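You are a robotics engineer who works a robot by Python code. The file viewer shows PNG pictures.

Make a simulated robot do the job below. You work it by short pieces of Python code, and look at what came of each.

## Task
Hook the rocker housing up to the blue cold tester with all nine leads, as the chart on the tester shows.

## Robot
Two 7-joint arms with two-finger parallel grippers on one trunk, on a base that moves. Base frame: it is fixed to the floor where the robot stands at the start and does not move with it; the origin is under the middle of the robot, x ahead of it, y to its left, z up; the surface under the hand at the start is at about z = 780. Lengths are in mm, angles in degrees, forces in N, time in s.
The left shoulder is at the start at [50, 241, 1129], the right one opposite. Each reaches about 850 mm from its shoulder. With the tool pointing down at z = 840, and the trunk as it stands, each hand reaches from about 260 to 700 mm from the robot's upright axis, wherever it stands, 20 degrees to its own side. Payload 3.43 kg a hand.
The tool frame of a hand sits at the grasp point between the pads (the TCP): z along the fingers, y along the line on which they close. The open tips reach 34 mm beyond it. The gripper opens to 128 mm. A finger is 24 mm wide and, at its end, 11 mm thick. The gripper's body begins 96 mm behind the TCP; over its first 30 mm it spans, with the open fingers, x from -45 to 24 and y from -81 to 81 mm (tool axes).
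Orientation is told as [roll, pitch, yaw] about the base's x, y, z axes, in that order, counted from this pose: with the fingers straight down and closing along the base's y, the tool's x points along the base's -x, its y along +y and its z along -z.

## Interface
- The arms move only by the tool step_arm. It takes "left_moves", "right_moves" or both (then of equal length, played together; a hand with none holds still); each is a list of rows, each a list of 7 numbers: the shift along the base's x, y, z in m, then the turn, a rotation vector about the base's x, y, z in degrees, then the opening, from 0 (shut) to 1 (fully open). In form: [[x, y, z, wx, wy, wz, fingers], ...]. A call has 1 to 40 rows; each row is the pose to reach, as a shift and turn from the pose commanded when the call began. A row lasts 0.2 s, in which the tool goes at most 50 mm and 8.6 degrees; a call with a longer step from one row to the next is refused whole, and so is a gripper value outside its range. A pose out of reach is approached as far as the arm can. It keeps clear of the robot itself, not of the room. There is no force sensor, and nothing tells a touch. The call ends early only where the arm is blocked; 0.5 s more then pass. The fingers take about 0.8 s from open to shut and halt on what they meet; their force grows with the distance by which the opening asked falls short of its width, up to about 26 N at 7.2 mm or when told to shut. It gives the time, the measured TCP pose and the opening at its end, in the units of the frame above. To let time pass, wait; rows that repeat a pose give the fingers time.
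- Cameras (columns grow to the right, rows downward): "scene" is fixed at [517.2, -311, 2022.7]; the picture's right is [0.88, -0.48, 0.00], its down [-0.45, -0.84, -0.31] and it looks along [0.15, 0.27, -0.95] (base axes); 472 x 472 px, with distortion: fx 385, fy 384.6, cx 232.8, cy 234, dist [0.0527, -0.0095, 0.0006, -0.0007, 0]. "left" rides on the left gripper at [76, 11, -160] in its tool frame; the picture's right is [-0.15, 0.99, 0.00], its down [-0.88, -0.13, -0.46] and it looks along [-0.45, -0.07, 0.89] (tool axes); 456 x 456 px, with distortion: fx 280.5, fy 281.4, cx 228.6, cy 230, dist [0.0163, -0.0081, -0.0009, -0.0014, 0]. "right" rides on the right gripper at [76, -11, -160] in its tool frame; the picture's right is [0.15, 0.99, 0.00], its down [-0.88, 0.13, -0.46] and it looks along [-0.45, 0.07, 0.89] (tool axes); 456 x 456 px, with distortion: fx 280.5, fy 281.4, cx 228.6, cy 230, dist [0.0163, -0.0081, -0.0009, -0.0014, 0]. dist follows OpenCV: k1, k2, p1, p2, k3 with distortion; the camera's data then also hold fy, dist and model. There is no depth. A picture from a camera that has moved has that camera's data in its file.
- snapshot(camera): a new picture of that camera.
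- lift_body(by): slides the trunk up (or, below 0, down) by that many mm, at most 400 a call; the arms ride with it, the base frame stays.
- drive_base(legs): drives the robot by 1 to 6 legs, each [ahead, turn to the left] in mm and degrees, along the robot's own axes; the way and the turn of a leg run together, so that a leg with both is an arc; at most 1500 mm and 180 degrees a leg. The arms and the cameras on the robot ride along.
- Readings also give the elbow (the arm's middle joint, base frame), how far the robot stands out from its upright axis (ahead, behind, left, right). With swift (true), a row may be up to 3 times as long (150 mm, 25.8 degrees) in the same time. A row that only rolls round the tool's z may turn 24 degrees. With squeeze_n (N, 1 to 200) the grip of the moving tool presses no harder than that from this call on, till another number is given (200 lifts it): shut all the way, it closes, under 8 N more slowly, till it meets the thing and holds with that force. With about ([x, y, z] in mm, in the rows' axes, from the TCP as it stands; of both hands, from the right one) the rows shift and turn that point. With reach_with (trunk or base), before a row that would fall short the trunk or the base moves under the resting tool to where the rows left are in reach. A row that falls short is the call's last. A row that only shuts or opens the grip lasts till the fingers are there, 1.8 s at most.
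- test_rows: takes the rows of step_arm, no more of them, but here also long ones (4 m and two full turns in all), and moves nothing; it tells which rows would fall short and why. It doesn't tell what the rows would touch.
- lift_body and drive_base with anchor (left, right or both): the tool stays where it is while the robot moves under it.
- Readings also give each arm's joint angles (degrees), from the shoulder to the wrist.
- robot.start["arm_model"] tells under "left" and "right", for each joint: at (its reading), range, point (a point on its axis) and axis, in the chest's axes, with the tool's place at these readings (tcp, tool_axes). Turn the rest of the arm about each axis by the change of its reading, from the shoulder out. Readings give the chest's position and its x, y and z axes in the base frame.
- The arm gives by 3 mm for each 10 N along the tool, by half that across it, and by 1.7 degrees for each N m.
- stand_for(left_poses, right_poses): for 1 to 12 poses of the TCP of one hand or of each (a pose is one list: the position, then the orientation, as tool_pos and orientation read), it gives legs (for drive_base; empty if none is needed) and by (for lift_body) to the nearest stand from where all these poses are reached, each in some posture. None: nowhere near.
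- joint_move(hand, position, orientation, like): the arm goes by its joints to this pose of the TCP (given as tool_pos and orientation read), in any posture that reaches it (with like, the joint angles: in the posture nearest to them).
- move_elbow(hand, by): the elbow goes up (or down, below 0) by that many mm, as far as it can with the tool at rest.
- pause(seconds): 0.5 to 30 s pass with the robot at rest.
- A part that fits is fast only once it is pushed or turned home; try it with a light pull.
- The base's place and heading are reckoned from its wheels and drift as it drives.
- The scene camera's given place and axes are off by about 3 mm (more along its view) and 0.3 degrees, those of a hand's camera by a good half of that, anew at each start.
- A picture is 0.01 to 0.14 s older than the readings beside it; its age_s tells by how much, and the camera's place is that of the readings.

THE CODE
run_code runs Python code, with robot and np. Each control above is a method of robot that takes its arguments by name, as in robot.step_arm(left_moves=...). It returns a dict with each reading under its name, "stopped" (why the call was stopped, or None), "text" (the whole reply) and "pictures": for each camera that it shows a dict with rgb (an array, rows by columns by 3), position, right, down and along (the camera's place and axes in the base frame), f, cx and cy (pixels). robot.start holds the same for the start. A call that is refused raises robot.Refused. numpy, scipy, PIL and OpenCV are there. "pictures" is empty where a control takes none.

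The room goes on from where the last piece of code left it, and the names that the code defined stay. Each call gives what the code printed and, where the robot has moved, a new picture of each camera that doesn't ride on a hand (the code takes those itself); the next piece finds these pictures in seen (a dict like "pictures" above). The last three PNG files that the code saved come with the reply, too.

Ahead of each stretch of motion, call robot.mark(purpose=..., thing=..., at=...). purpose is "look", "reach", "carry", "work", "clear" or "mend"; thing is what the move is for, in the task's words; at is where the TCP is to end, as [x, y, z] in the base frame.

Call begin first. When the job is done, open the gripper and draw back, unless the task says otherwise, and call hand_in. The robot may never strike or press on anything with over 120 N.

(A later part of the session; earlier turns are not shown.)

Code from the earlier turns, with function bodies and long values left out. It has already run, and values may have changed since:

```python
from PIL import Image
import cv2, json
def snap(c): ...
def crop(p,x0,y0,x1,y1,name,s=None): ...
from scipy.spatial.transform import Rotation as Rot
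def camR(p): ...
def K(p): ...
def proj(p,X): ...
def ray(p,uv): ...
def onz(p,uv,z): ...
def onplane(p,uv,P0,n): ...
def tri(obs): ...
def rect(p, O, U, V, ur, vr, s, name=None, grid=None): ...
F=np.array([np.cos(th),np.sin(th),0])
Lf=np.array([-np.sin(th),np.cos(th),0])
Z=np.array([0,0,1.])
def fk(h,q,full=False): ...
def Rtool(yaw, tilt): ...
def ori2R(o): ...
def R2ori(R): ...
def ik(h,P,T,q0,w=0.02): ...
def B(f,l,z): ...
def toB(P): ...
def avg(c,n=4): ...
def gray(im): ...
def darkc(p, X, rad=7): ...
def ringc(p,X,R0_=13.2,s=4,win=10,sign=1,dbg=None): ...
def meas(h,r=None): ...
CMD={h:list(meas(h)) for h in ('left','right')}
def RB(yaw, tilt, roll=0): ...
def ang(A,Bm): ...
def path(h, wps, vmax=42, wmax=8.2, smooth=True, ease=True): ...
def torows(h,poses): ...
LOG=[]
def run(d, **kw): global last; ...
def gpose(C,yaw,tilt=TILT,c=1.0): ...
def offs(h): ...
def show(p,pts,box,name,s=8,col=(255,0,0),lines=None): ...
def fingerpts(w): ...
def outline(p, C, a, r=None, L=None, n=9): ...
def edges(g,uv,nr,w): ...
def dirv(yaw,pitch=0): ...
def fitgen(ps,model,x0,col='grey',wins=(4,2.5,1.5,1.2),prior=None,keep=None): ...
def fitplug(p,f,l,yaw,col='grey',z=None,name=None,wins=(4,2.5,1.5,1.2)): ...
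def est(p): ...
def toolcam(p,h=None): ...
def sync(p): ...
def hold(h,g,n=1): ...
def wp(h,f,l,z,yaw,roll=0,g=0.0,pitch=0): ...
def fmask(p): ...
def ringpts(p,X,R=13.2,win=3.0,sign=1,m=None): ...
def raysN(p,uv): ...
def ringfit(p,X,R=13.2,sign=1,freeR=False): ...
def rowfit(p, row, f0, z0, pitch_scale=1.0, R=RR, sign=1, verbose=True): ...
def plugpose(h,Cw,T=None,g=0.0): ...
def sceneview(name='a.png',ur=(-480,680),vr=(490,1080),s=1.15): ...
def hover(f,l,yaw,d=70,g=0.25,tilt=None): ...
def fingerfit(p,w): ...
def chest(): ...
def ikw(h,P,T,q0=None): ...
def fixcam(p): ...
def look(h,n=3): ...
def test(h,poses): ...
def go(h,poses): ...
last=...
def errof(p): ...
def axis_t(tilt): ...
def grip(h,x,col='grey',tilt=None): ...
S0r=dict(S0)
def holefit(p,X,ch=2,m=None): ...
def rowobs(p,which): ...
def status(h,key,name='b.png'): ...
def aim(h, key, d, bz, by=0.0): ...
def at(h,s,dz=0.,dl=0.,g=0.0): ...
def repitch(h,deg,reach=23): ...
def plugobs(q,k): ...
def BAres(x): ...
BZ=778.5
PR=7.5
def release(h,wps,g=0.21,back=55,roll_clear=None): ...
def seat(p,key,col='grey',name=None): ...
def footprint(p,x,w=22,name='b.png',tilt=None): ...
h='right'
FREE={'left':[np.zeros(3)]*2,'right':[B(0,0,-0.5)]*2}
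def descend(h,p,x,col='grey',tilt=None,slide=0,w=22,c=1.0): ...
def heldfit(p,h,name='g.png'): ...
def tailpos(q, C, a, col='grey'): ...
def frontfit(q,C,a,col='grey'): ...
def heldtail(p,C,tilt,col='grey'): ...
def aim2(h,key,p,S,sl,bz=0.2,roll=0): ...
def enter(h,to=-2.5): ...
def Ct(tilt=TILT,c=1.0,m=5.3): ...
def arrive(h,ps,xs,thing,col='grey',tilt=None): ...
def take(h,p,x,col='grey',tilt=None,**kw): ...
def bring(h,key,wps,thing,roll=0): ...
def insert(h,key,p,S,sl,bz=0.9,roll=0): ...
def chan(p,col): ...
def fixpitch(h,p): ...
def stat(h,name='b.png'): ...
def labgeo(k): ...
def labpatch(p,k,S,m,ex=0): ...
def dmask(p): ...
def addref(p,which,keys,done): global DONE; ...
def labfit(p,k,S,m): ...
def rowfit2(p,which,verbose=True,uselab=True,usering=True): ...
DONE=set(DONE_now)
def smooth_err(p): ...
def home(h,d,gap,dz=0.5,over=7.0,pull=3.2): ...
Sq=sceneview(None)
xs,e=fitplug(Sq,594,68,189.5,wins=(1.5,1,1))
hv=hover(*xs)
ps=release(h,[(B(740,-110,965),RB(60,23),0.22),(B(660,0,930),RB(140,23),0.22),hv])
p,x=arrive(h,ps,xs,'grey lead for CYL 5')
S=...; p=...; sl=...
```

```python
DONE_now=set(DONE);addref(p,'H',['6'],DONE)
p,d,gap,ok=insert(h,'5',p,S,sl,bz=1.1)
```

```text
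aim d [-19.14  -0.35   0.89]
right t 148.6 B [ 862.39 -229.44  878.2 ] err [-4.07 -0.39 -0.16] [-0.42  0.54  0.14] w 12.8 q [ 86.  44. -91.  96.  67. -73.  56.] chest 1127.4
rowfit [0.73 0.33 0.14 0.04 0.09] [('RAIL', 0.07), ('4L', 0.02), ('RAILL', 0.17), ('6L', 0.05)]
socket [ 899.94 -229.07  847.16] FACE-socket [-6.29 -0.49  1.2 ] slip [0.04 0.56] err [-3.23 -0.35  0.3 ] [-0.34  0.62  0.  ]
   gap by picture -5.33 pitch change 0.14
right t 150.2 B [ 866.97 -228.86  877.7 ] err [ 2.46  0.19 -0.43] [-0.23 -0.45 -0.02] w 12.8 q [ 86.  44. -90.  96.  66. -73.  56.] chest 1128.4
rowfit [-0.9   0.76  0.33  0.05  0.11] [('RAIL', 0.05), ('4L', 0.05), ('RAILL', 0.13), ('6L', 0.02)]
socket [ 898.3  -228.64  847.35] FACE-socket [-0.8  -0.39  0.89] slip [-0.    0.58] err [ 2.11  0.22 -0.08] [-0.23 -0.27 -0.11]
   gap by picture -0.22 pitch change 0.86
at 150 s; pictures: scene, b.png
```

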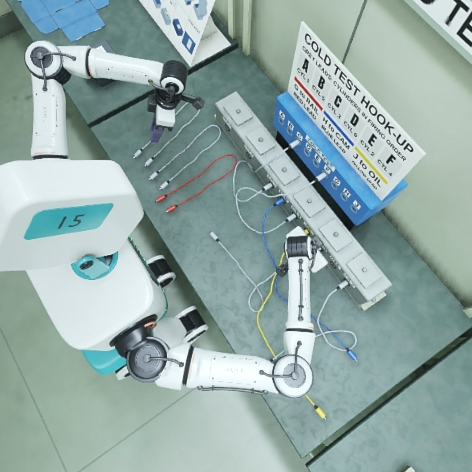

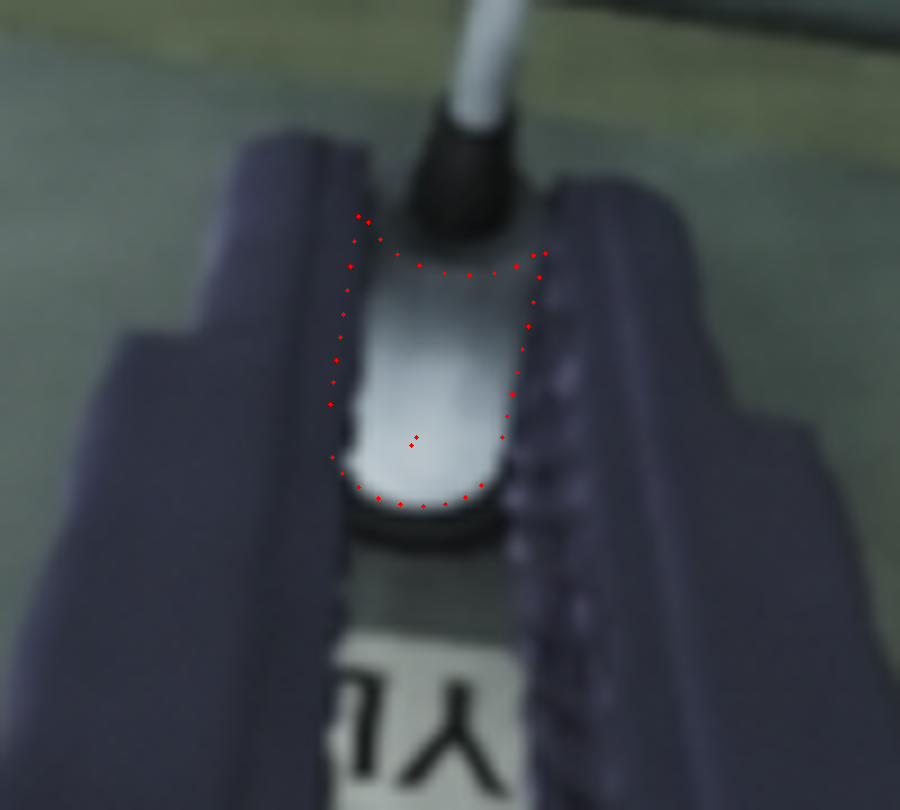

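```python
Sq=sceneview(None)
xs,e=fitplug(Sq,649,10,96,wins=(1.5,1,1));print(xs,e)
TURN=18.0
AX=B(283.6,-13.0,0)
def rotz(P,T,deg):
    R=Rot.from_euler('z',deg,degrees=True).as_matrix();return AX+R@(P-AX),R@T
hv=hover(*xs,d=100,tilt=29)
Pp,Tp=rotz(hv[0],hv[1],-TURN)
ps=release(h,[(Pp,Tp,0.25)])
run({h:ps})
rect(S0r,F*1030,-Lf,Z,(-200,260),(1060,1330),2.6,'a.png')
# reach after the turn, by my model
c,A=chest();R=Rot.from_euler('z',TURN,degrees=True).as_matrix();c2=AX+R@(c-AX);A2=R@A
def chk(C,yaw,tilt,q7=None):
    T=RB(yaw,tilt);P=C-T@Ct(tilt);q0=np.array([90,30,-95,90,80,-80,60-yaw if q7 is None else q7]);q,e=ik('right',A2.T@(P-c2),A2.T@T,q0);print(toB(C),yaw,q.round(),round(e,1))
chk(B(649,10,786),96,29);chk(B(985,100,993),0,29);chk(B(582,172,786),180,25);chk(B(572,225,786),180,28);chk(B(885,-295,847),0,25);chk(B(985,13,993),0,28);chk(B(792,-545,786),-85,28);chk(B(617,-618,786),-85,28);chk(B(557,-424,786),185,28)
```

```text
[650.79   7.89  98.95] 0.20807329335563
right t 151.2 B [ 864.03 -230.2   878.7 ] err [-0.48 -1.14  0.57] [-0.09 -0.03 -0.14] w 27.4 q [ 86.  44. -90.  97.  66. -73.  56.] chest 1126.7
seat 5 (array([-0.08,  0.01]), 0.05) err [-0.29 -0.87 -0.47]
right t 154.1 B [ 628.93 -171.73  901.1 ] err [ 0.15  0.8  -1.42] [-0.32 -0.24  0.  ] w 31.5 q [ 84.  71. -87. 134.  96. -62. -21.] chest 1126.6
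[649.  10. 786.] 96 [ 53.  58. -72. 129.  72. -63. -11.] 0.0
[985. 100. 993.] 0 [102.   9. -92.  54.  73. -84.  63.] 0.0
[582. 172. 786.] 180 [ 78.   3. -92.  77. 104. -84. -90.] 0.0
[572. 225. 786.] 180 [ 76.  -9. -90.  60. 105. -87. -95.] 0.0
[ 885. -295.  847.] 0 [ 57.  83. -62. 113.  66. -71.  51.] 0.0
[985.  13. 993.] 0 [104.  25. -94.  71.  76. -83.  64.] 0.0
[ 792. -545.  786.] -85 [  8.  92. -28.  97.  63. -80. 117.] 0.0
[ 617. -618.  786.] -85 [ 43. 122. -88. 118.  60. -55. 121.] 0.0
[ 557. -424.  786.] 185 [  28.  108.  -63.  117.  103.  -79. -159.] 0.0
at 154 s; pictures: scene, c.png, a.png
```

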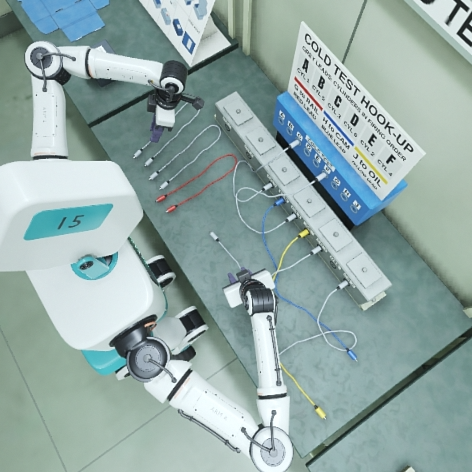

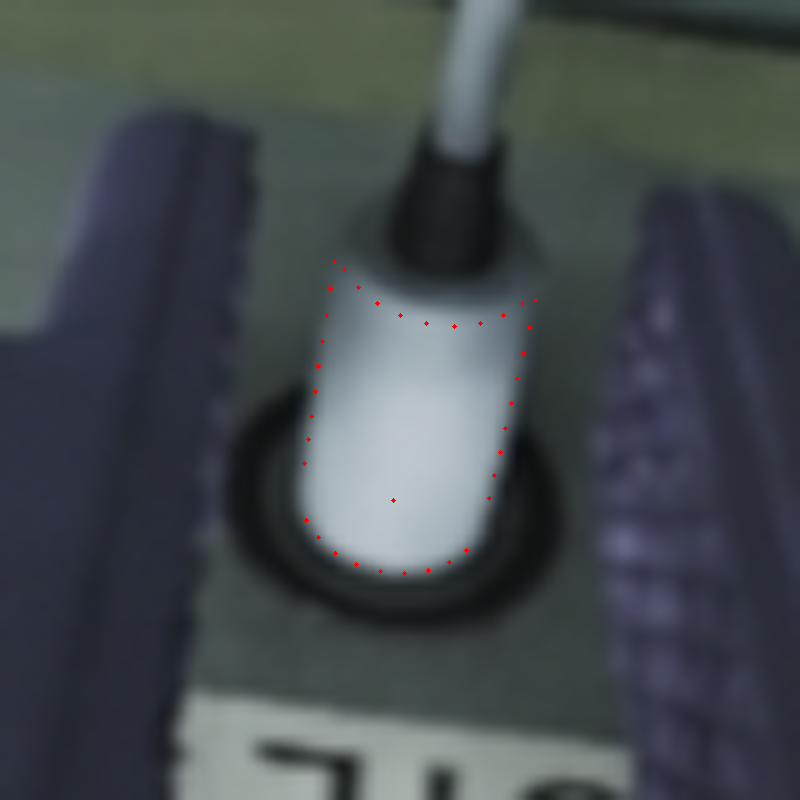

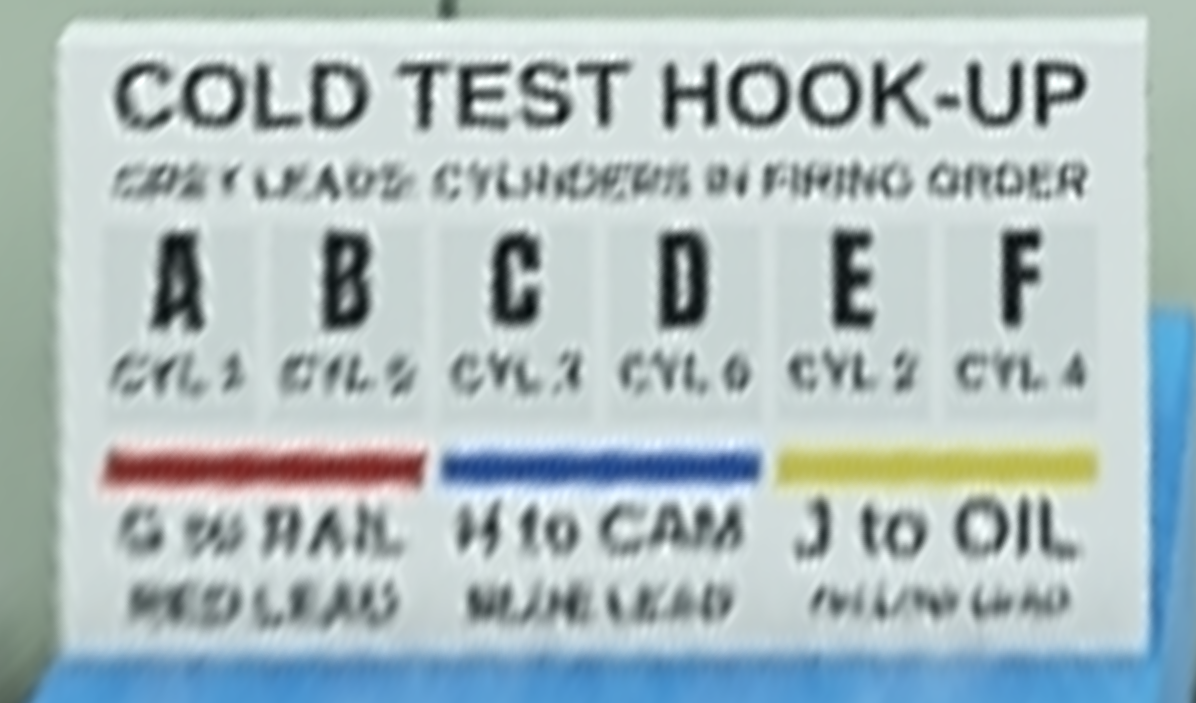

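```python
idx=[i for i,q in enumerate(LOG) if q['hand']=='right' and 30<q['w']<33];print([(i,toB(LOG[i]['position']).round().tolist()) for i in idx])
qa=LOG[34];qb=LOG[42];qc=[LOG[i] for i in idx if toB(LOG[i]['position'])[1]>50][0]
ims=[]
for q in (qa,qb,qc):
    im=np.clip((q['rgb'][190:320,120:350]/255.)**0.7*255,0,255).astype(np.uint8);ims.append(cv2.resize(im,None,fx=4,fy=4,interpolation=cv2.INTER_CUBIC))
Image.fromarray(np.vstack(ims)).save('a.png')
q=LOG[13];im=np.clip((q['rgb'][150:330,0:200]/255.)**0.7*255,0,255).astype(np.uint8);Image.fromarray(cv2.resize(im,None,fx=5,fy=5,interpolation=cv2.INTER_CUBIC)).save('b.png')
```

```text
[(10, [754.0, -442.0, 992.0]), (26, [755.0, -442.0, 992.0]), (34, [739.0, -148.0, 991.0]), (42, [730.0, -235.0, 982.0]), (50, [617.0, -360.0, 992.0]), (68, [770.0, 108.0, 993.0])]
at 154 s; pictures: a.png, b.png
```

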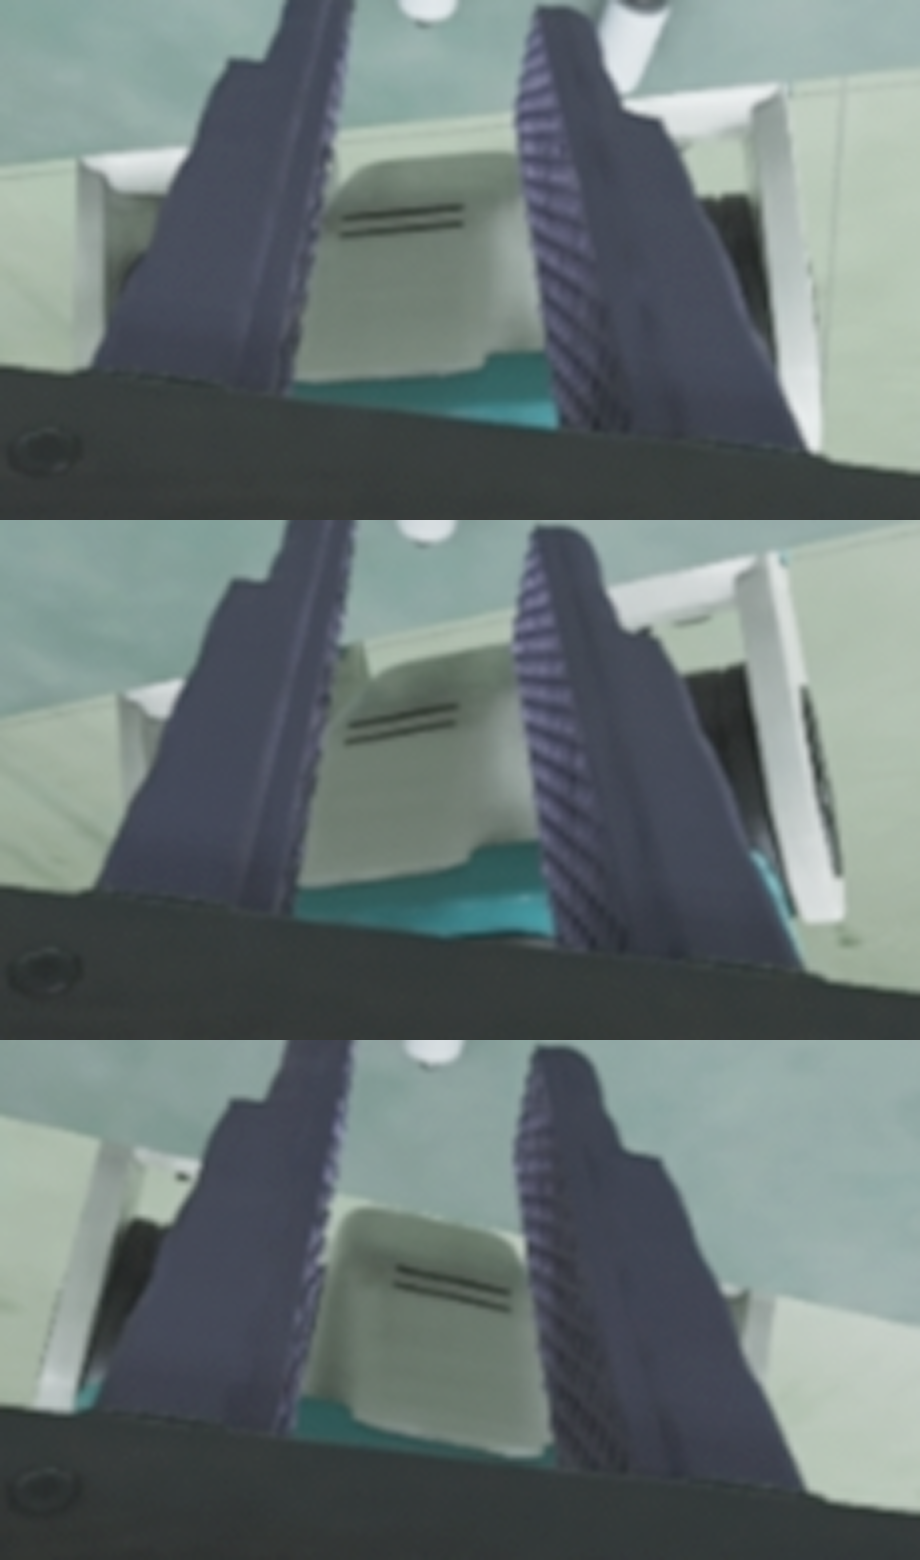

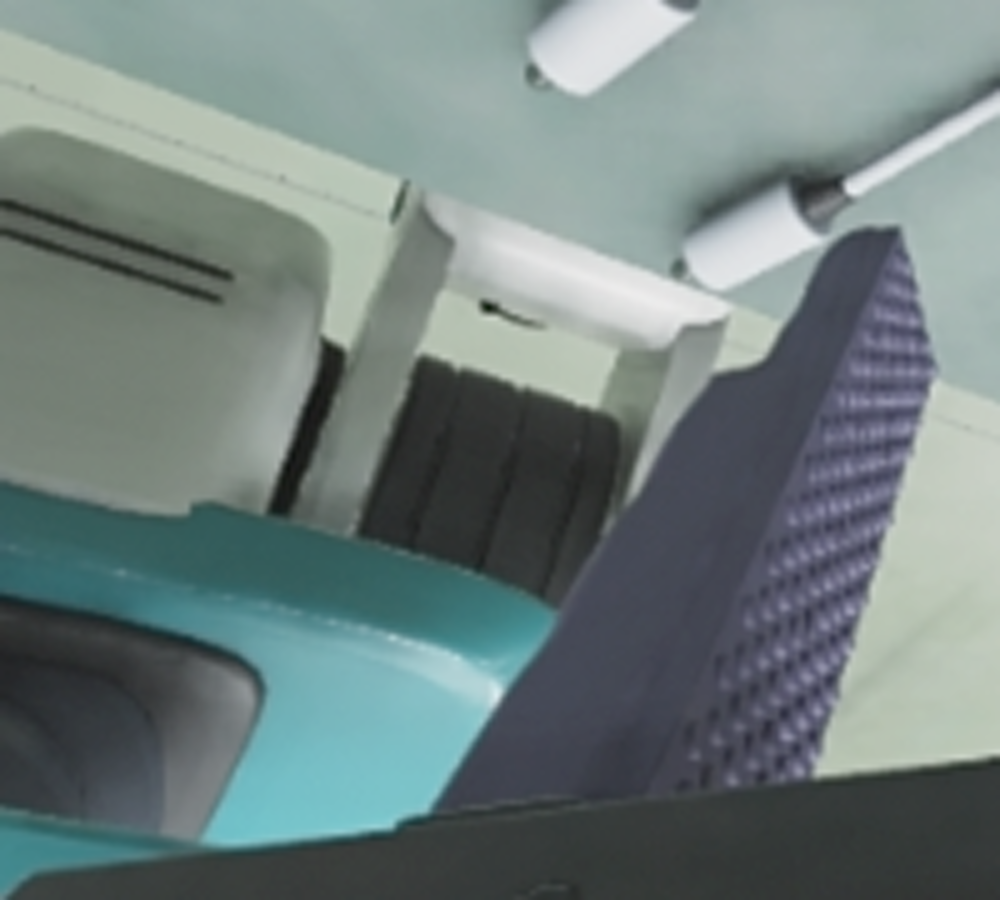

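```python
def U(x,y,k):return (120+x/4,190+(y-520*k)/4)
print('vent R end',[toB(tri([(qa,U(462,208,0)),(qb,U(456,706,1)),(qc,U(510,1293,2))])[0])])
print('vent L end',[toB(tri([(qa,U(343,218,0)),(qb,U(348,724,1)),(qc,U(396,1268,2))])[0])])
print('teal notch',toB(tri([(qa,U(487,355,0)),(qb,U(472,850,1)),(LOG[13],(195/5,150+503/5))])[0]))
print('thigh corner',toB(tri([(qa,U(778,88,0)),(qb,U(768,555,1)),(LOG[13],(728/5,150+318/5))])[0]))
Sq=avg('scene');crop(Sq,60,220,230,390,'a.png',6)
```

```text
vent R end [array([314.16, -42.24, 670.21])]
vent L end [array([313.79,  18.16, 669.32])]
teal notch [327.86 -60.97 759.74]
thigh corner [ 326.14 -198.01  626.66]
at 154 s; pictures: a.png
```

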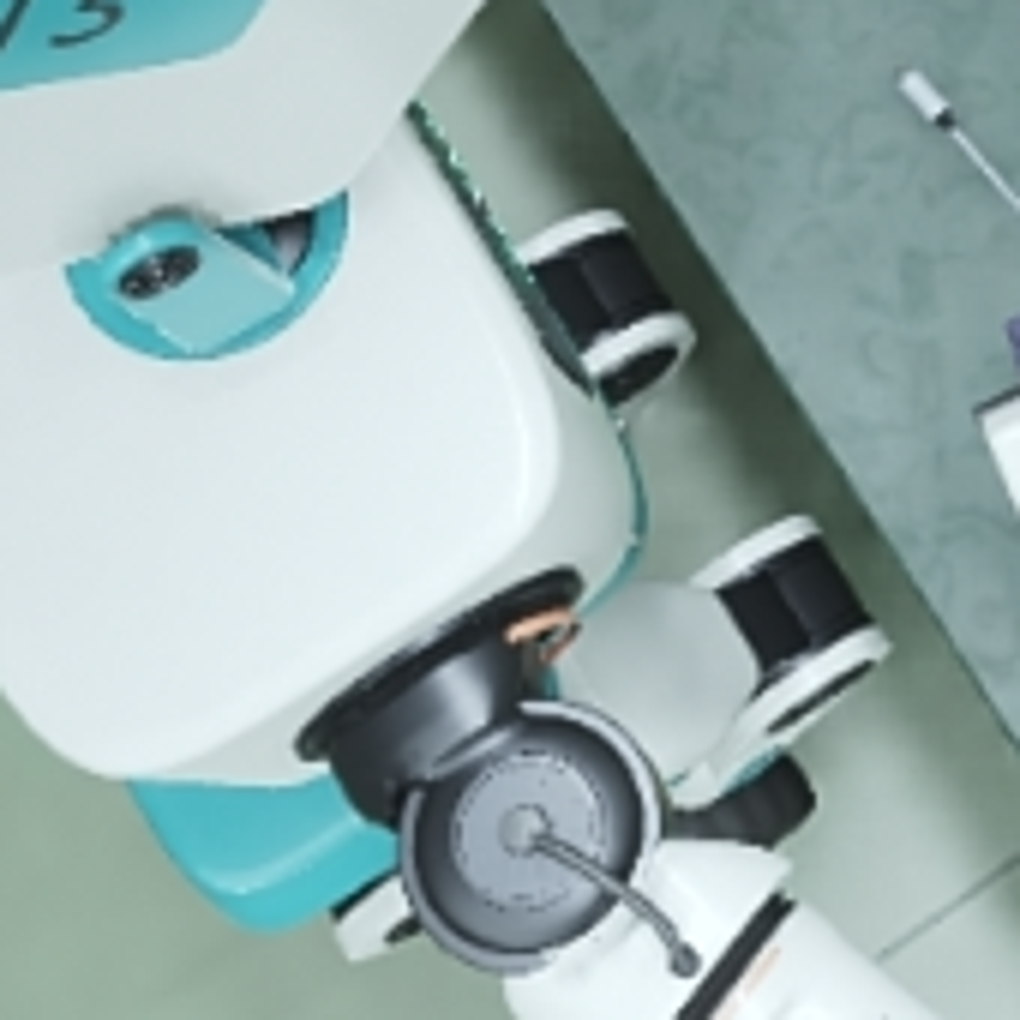

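```python
def turn(deg,thing,at):
    global last
    robot.mark(purpose='reach',thing=thing,at=[float(v) for v in at])
    old={hh:meas(hh) for hh in CMD};A0=chest()[1]
    last=robot.drive_base(legs=[[0,deg]]);print(last['text'])
    A1=chest()[1];dd=np.degrees(np.arctan2(A1[1,0],A1[0,0])-np.arctan2(A0[1,0],A0[0,0]));print('turned',dd)
    es=[]
    for hh in CMD:
        P,T=rotz(CMD[hh][0]+np.mean(FREE[hh][-14:],0),CMD[hh][1],dd);CMD[hh]=[P,T]
        q=look(hh);e=0.5*(errof(q)+q['meas'][0]-P);es.append(e);print(hh,toB(errof(q)),toB(q['meas'][0]-P))
    sh=np.mean(es,0)*[1,1,0]*0.7
    for hh in CMD:CMD[hh][0]=CMD[hh][0]+sh;FREE[hh]=[np.zeros(3)]*2
turn(TURN,'grey lead for port B',hv[0])
p=look(h);x,e=fitplug(p,*xs);print(x,e,xs)
crop(p,0,0,456,456,'a.png',2);footprint(p,x);Sq=sceneview('c.png')
```

```text
t: 155.6
left_tool_pos: [497.6, 476.8, 1002.4]
left_orientation: [-0.1, -22.0, 173.2]
left_grip_width: 27.4
left_joint angles: [129.3, 52.6, -125.2, 101.1, -64.1, 105.4, 10.6]
left_elbow: [290.9, 535.7, 1245.8]
right_tool_pos: [663.9, 1.9, 901.2]
right_orientation: [-0.3, -28.8, 104.1]
right_grip_width: 31.5
right_joint angles: [84.1, 71.1, -87.3, 133.6, 96.3, -62.0, -21.1]
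right_elbow: [646.2, -404.6, 1114.8]
trunk travel left (down, up): [-297.0, 104.0]
robot x, y, heading: [284.7, 14.2, 23.0]
stands out: [513.0, 280.0, 550.0, 588.0]
chest position: [283.4, 13.9, 1126.6]
chest axes: [[0.9201, 0.3916, 0.0], [-0.3916, 0.9201, 0.0002], [0.0001, -0.0002, 1.0]]
turned 17.782135618373562
left [ 2.55 -0.88 -0.45] [2.25 0.23 2.4 ]
right [-0.59  0.49 -2.03] [ 1.27 -0.53 -1.5 ]
[648.71   8.26  96.78] 0.2686616791231525 [650.79   7.89  98.95]
at 156 s; pictures: scene, a.png, b.png, c.png
```

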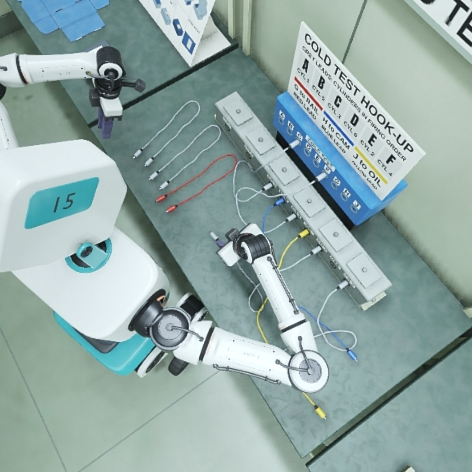

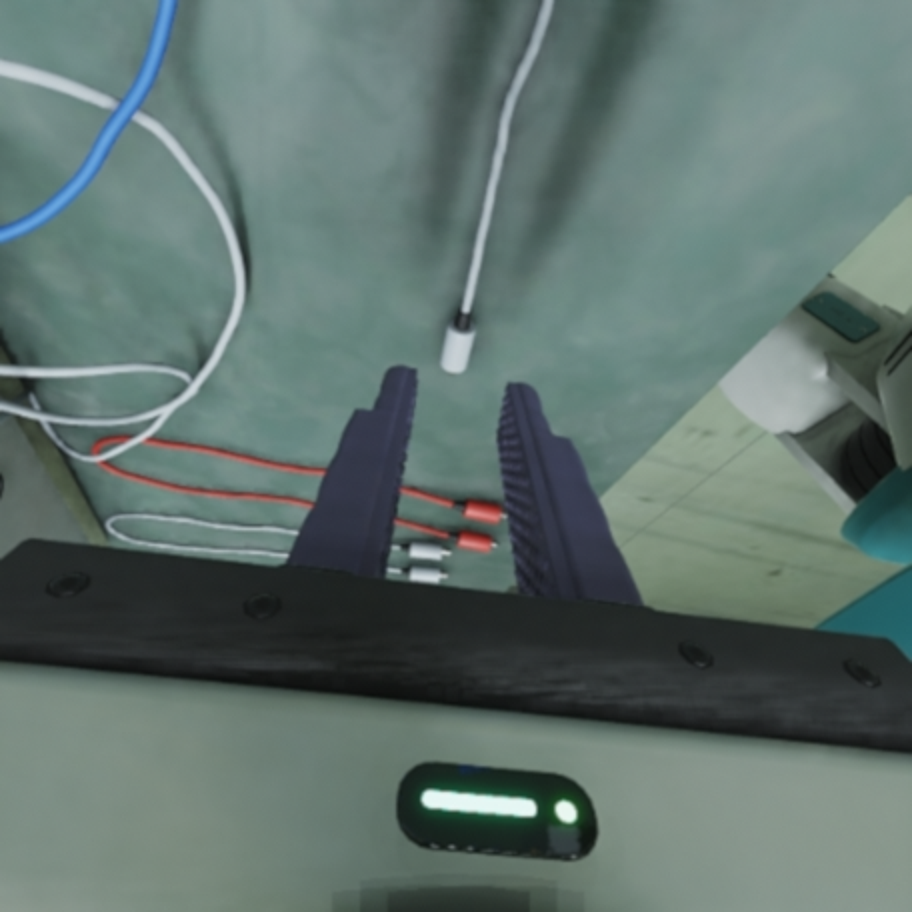

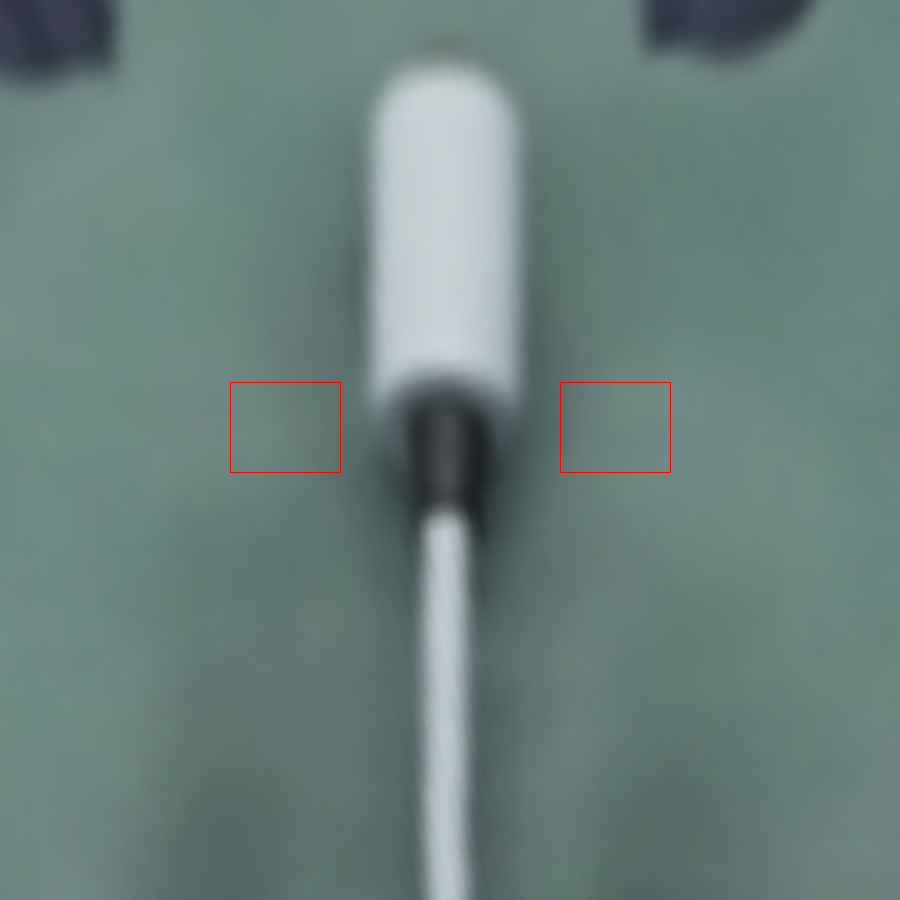

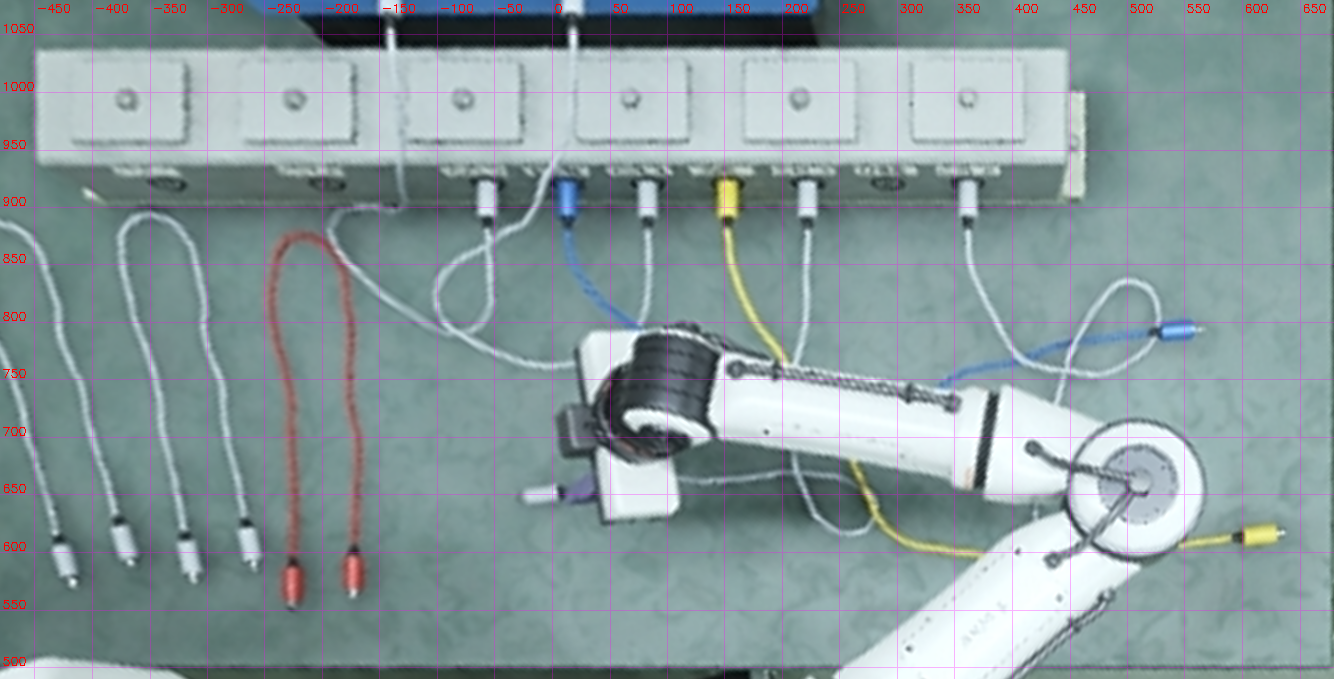

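```python
def home(h,d,gap,dz=0.5,over=7.0,pull=2.7):
    s0=float(d@F-gap)-0.3
    ss=[s0+2,s0+5,s0+over,s0+over]
    run({h:[at(h,s,dz) for s in ss]+[at(h,s0+1.5,dz),at(h,s0-pull,dz)]})
    return stat(h)
x2=take(h,p,x,tilt=28)
p,S,d,sl=bring(h,'B',[wp(h,652,8,835,94),wp(h,750,20,975,50),wp(h,870,85,1022,5)],'grey lead to port B')
```

```text
right t 157.4 B [651.3  -8.5 816. ] err [-0.84  0.91 -0.28] [-0.22 -0.41  0.29] w 22.5 q [ 74.  58. -94. 129.  75. -54.  -8.] chest 1126.6
plug [649.88   8.58  96.75] 0.24 in tool [-1.36 -0.15 34.71] want [-2.08  0.   34.12] corner over bench 1.91
right t 158.2 B [651.29  -8.6  816.  ] err [-0.85  0.81 -0.28] [-0.22 -0.41  0.29] w 13.5 q [ 74.  58. -94. 129.  75. -54.  -8.] chest 1126.6
held {'C': array([-1.9 ,  0.  , 34.99]), 'tilt': 27.739042140478947, 'col': 'grey', 'dy': np.float64(0.5545951766476664)} before [-1.36 -0.15 34.71] fit [0.62 0.55] 0.25
held [-1.98  0.   35.15] tilt 27.31 tail 23.6 nose margin 5.63
right t 161.9 B [ 945.49  101.2  1025.7 ] err [-1.92  0.76  0.98] [-0.2   0.19  0.11] w 13.8 q [102.   9. -89.  58.  73. -87.  65.] chest 1126.2
held [-2.21  0.   35.43] tilt 26.74 tail 23.65 nose margin 5.9
rowfit [ 1.03  1.49  0.3  -0.01 -0.  ] [('D', 0.04), ('E', 0.05), ('DL', 0.13), ('EL', 0.09)]
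socket [999.32 101.93 993.5 ] FACE-socket [-21.63  -0.74   2.25] slip [0.07 0.74] err [-1.84  0.82  1.45] [-0.26  0.16  0.1 ]
at 162 s; pictures: scene, c.png, a.png, b.png
```

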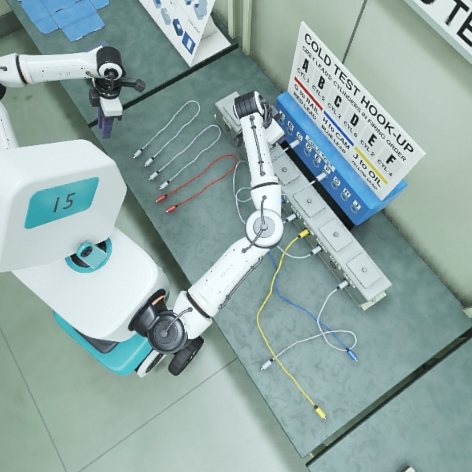

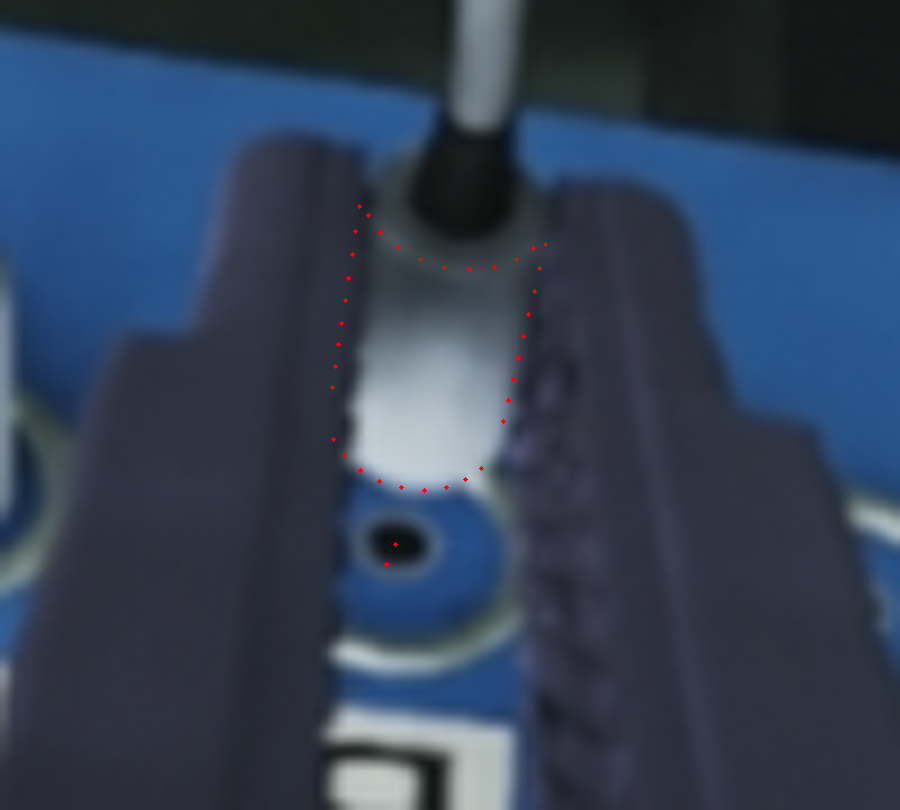

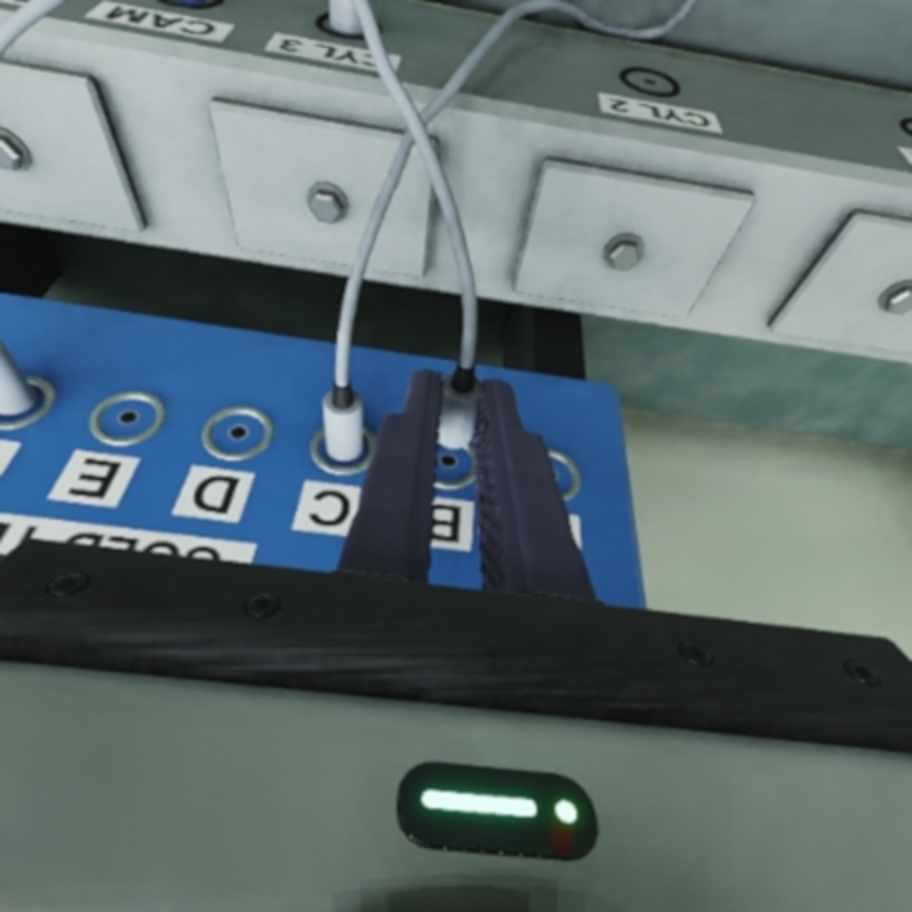

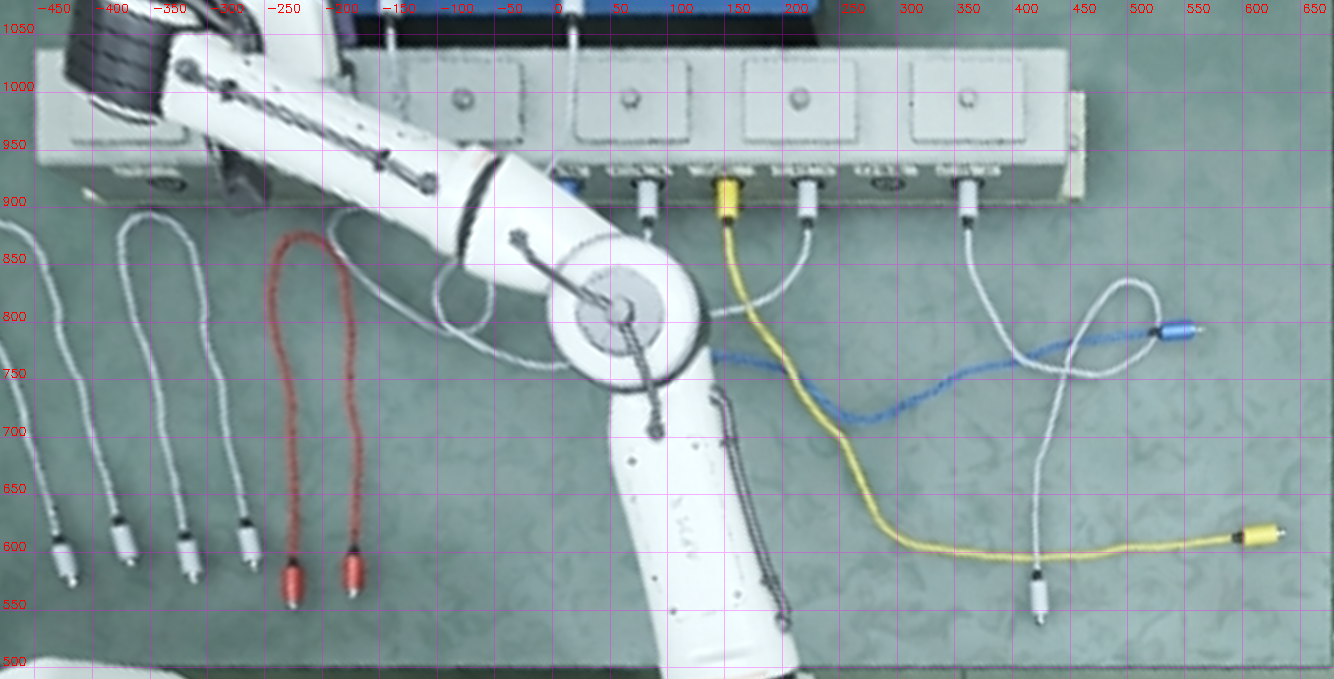

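```python
p,d,gap,ok=insert(h,'B',p,S,sl,bz=1.0)
```

```text
aim d [-21.63   0.     2.25]
right t 163.4 B [ 962.59  101.52 1023.3 ] err [-4.25  1.08 -0.5 ] [-0.44  0.8   0.12] w 13.3 q [101.   6. -89.  48.  74. -86.  59.] chest 1125.1
rowfit [ 0.54  0.68 -0.25 -0.04  0.04] [('D', 0.01), ('E', 0.03), ('DL', 0.14), ('EL', 0.08)]
socket [998.84 101.12 992.95] FACE-socket [-4.93 -0.25 -0.08] slip [0.12 0.47] err [-4.4   0.48  0.19] [-0.47  0.8   0.28]
   gap by picture -4.9 pitch change 0.72
right t 164.8 B [ 967.83  101.64 1022.9 ] err [1.51 1.2  0.1 ] [-0.18  0.02  0.31] w 13.3 q [101.   6. -88.  49.  73. -86.  60.] chest 1125.3
rowfit [ 1.09  0.73 -0.15 -0.06  0.02] [('D', 0.01), ('E', 0.02), ('DL', 0.09), ('EL', 0.15)]
socket [999.38 101.17 993.05] FACE-socket [ 0.89 -0.26 -0.48] slip [0.05 0.47] err [2.01 0.54 0.39] [-0.28 -0.09  0.16]
   gap by picture 0.4 pitch change 0.79
at 165 s; pictures: scene, b.png
```

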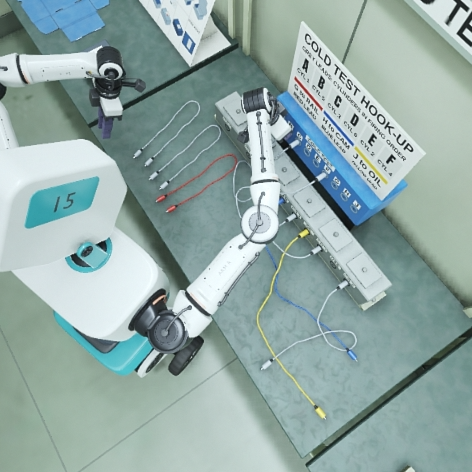

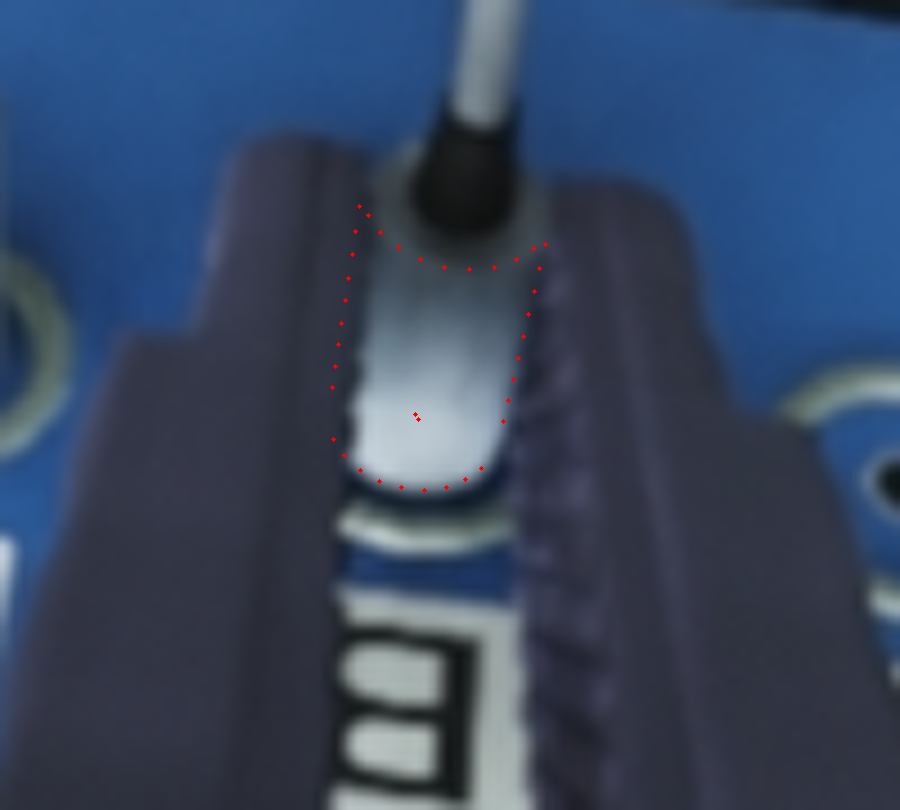

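```python
Sq=sceneview(None)
xs,e=fitplug(Sq,582,172,180,col='red',wins=(1.5,1,1));print(xs,e)
hv=hover(*xs)
ps=release(h,[(B(800,130,1050),RB(50,25),0.22),(B(680,165,960),RB(130,24),0.22),hv])
p,x=arrive(h,ps,xs,'red lead',col='red')
C=B(x[0],x[1],BZ+PR);a=dirv(x[2]);print('tail',tailpos(p,C+a*frontfit(p,C,a,'red'),a,'red'))
```

```text
[580.04 172.95 199.49] 0.7288221599521
right t 166.0 B [ 966.15   99.78 1023.  ] err [-0.17 -0.66  0.2 ] [-0.46  0.09  0.28] w 27.5 q [101.   6. -88.  49.  73. -86.  60.] chest 1125.1
seat B (array([ 0.47, -0.12]), 0.04) err [-1.05 -1.46 -0.92]
right t 172.0 B [623.87 187.27 879.4 ] err [ 0.34 -1.07  0.57] [ 0.21 -0.01  0.13] w 31.2 q [  82.   -8.  -83.   61.  102. -102. -111.] chest 1124.3
plug [580.66 172.33 179.96] 0.35 err [-1.2   0.7  -0.23]
tail 24.250000000000103
at 172 s; pictures: scene, a.png, b.png, c.png
```

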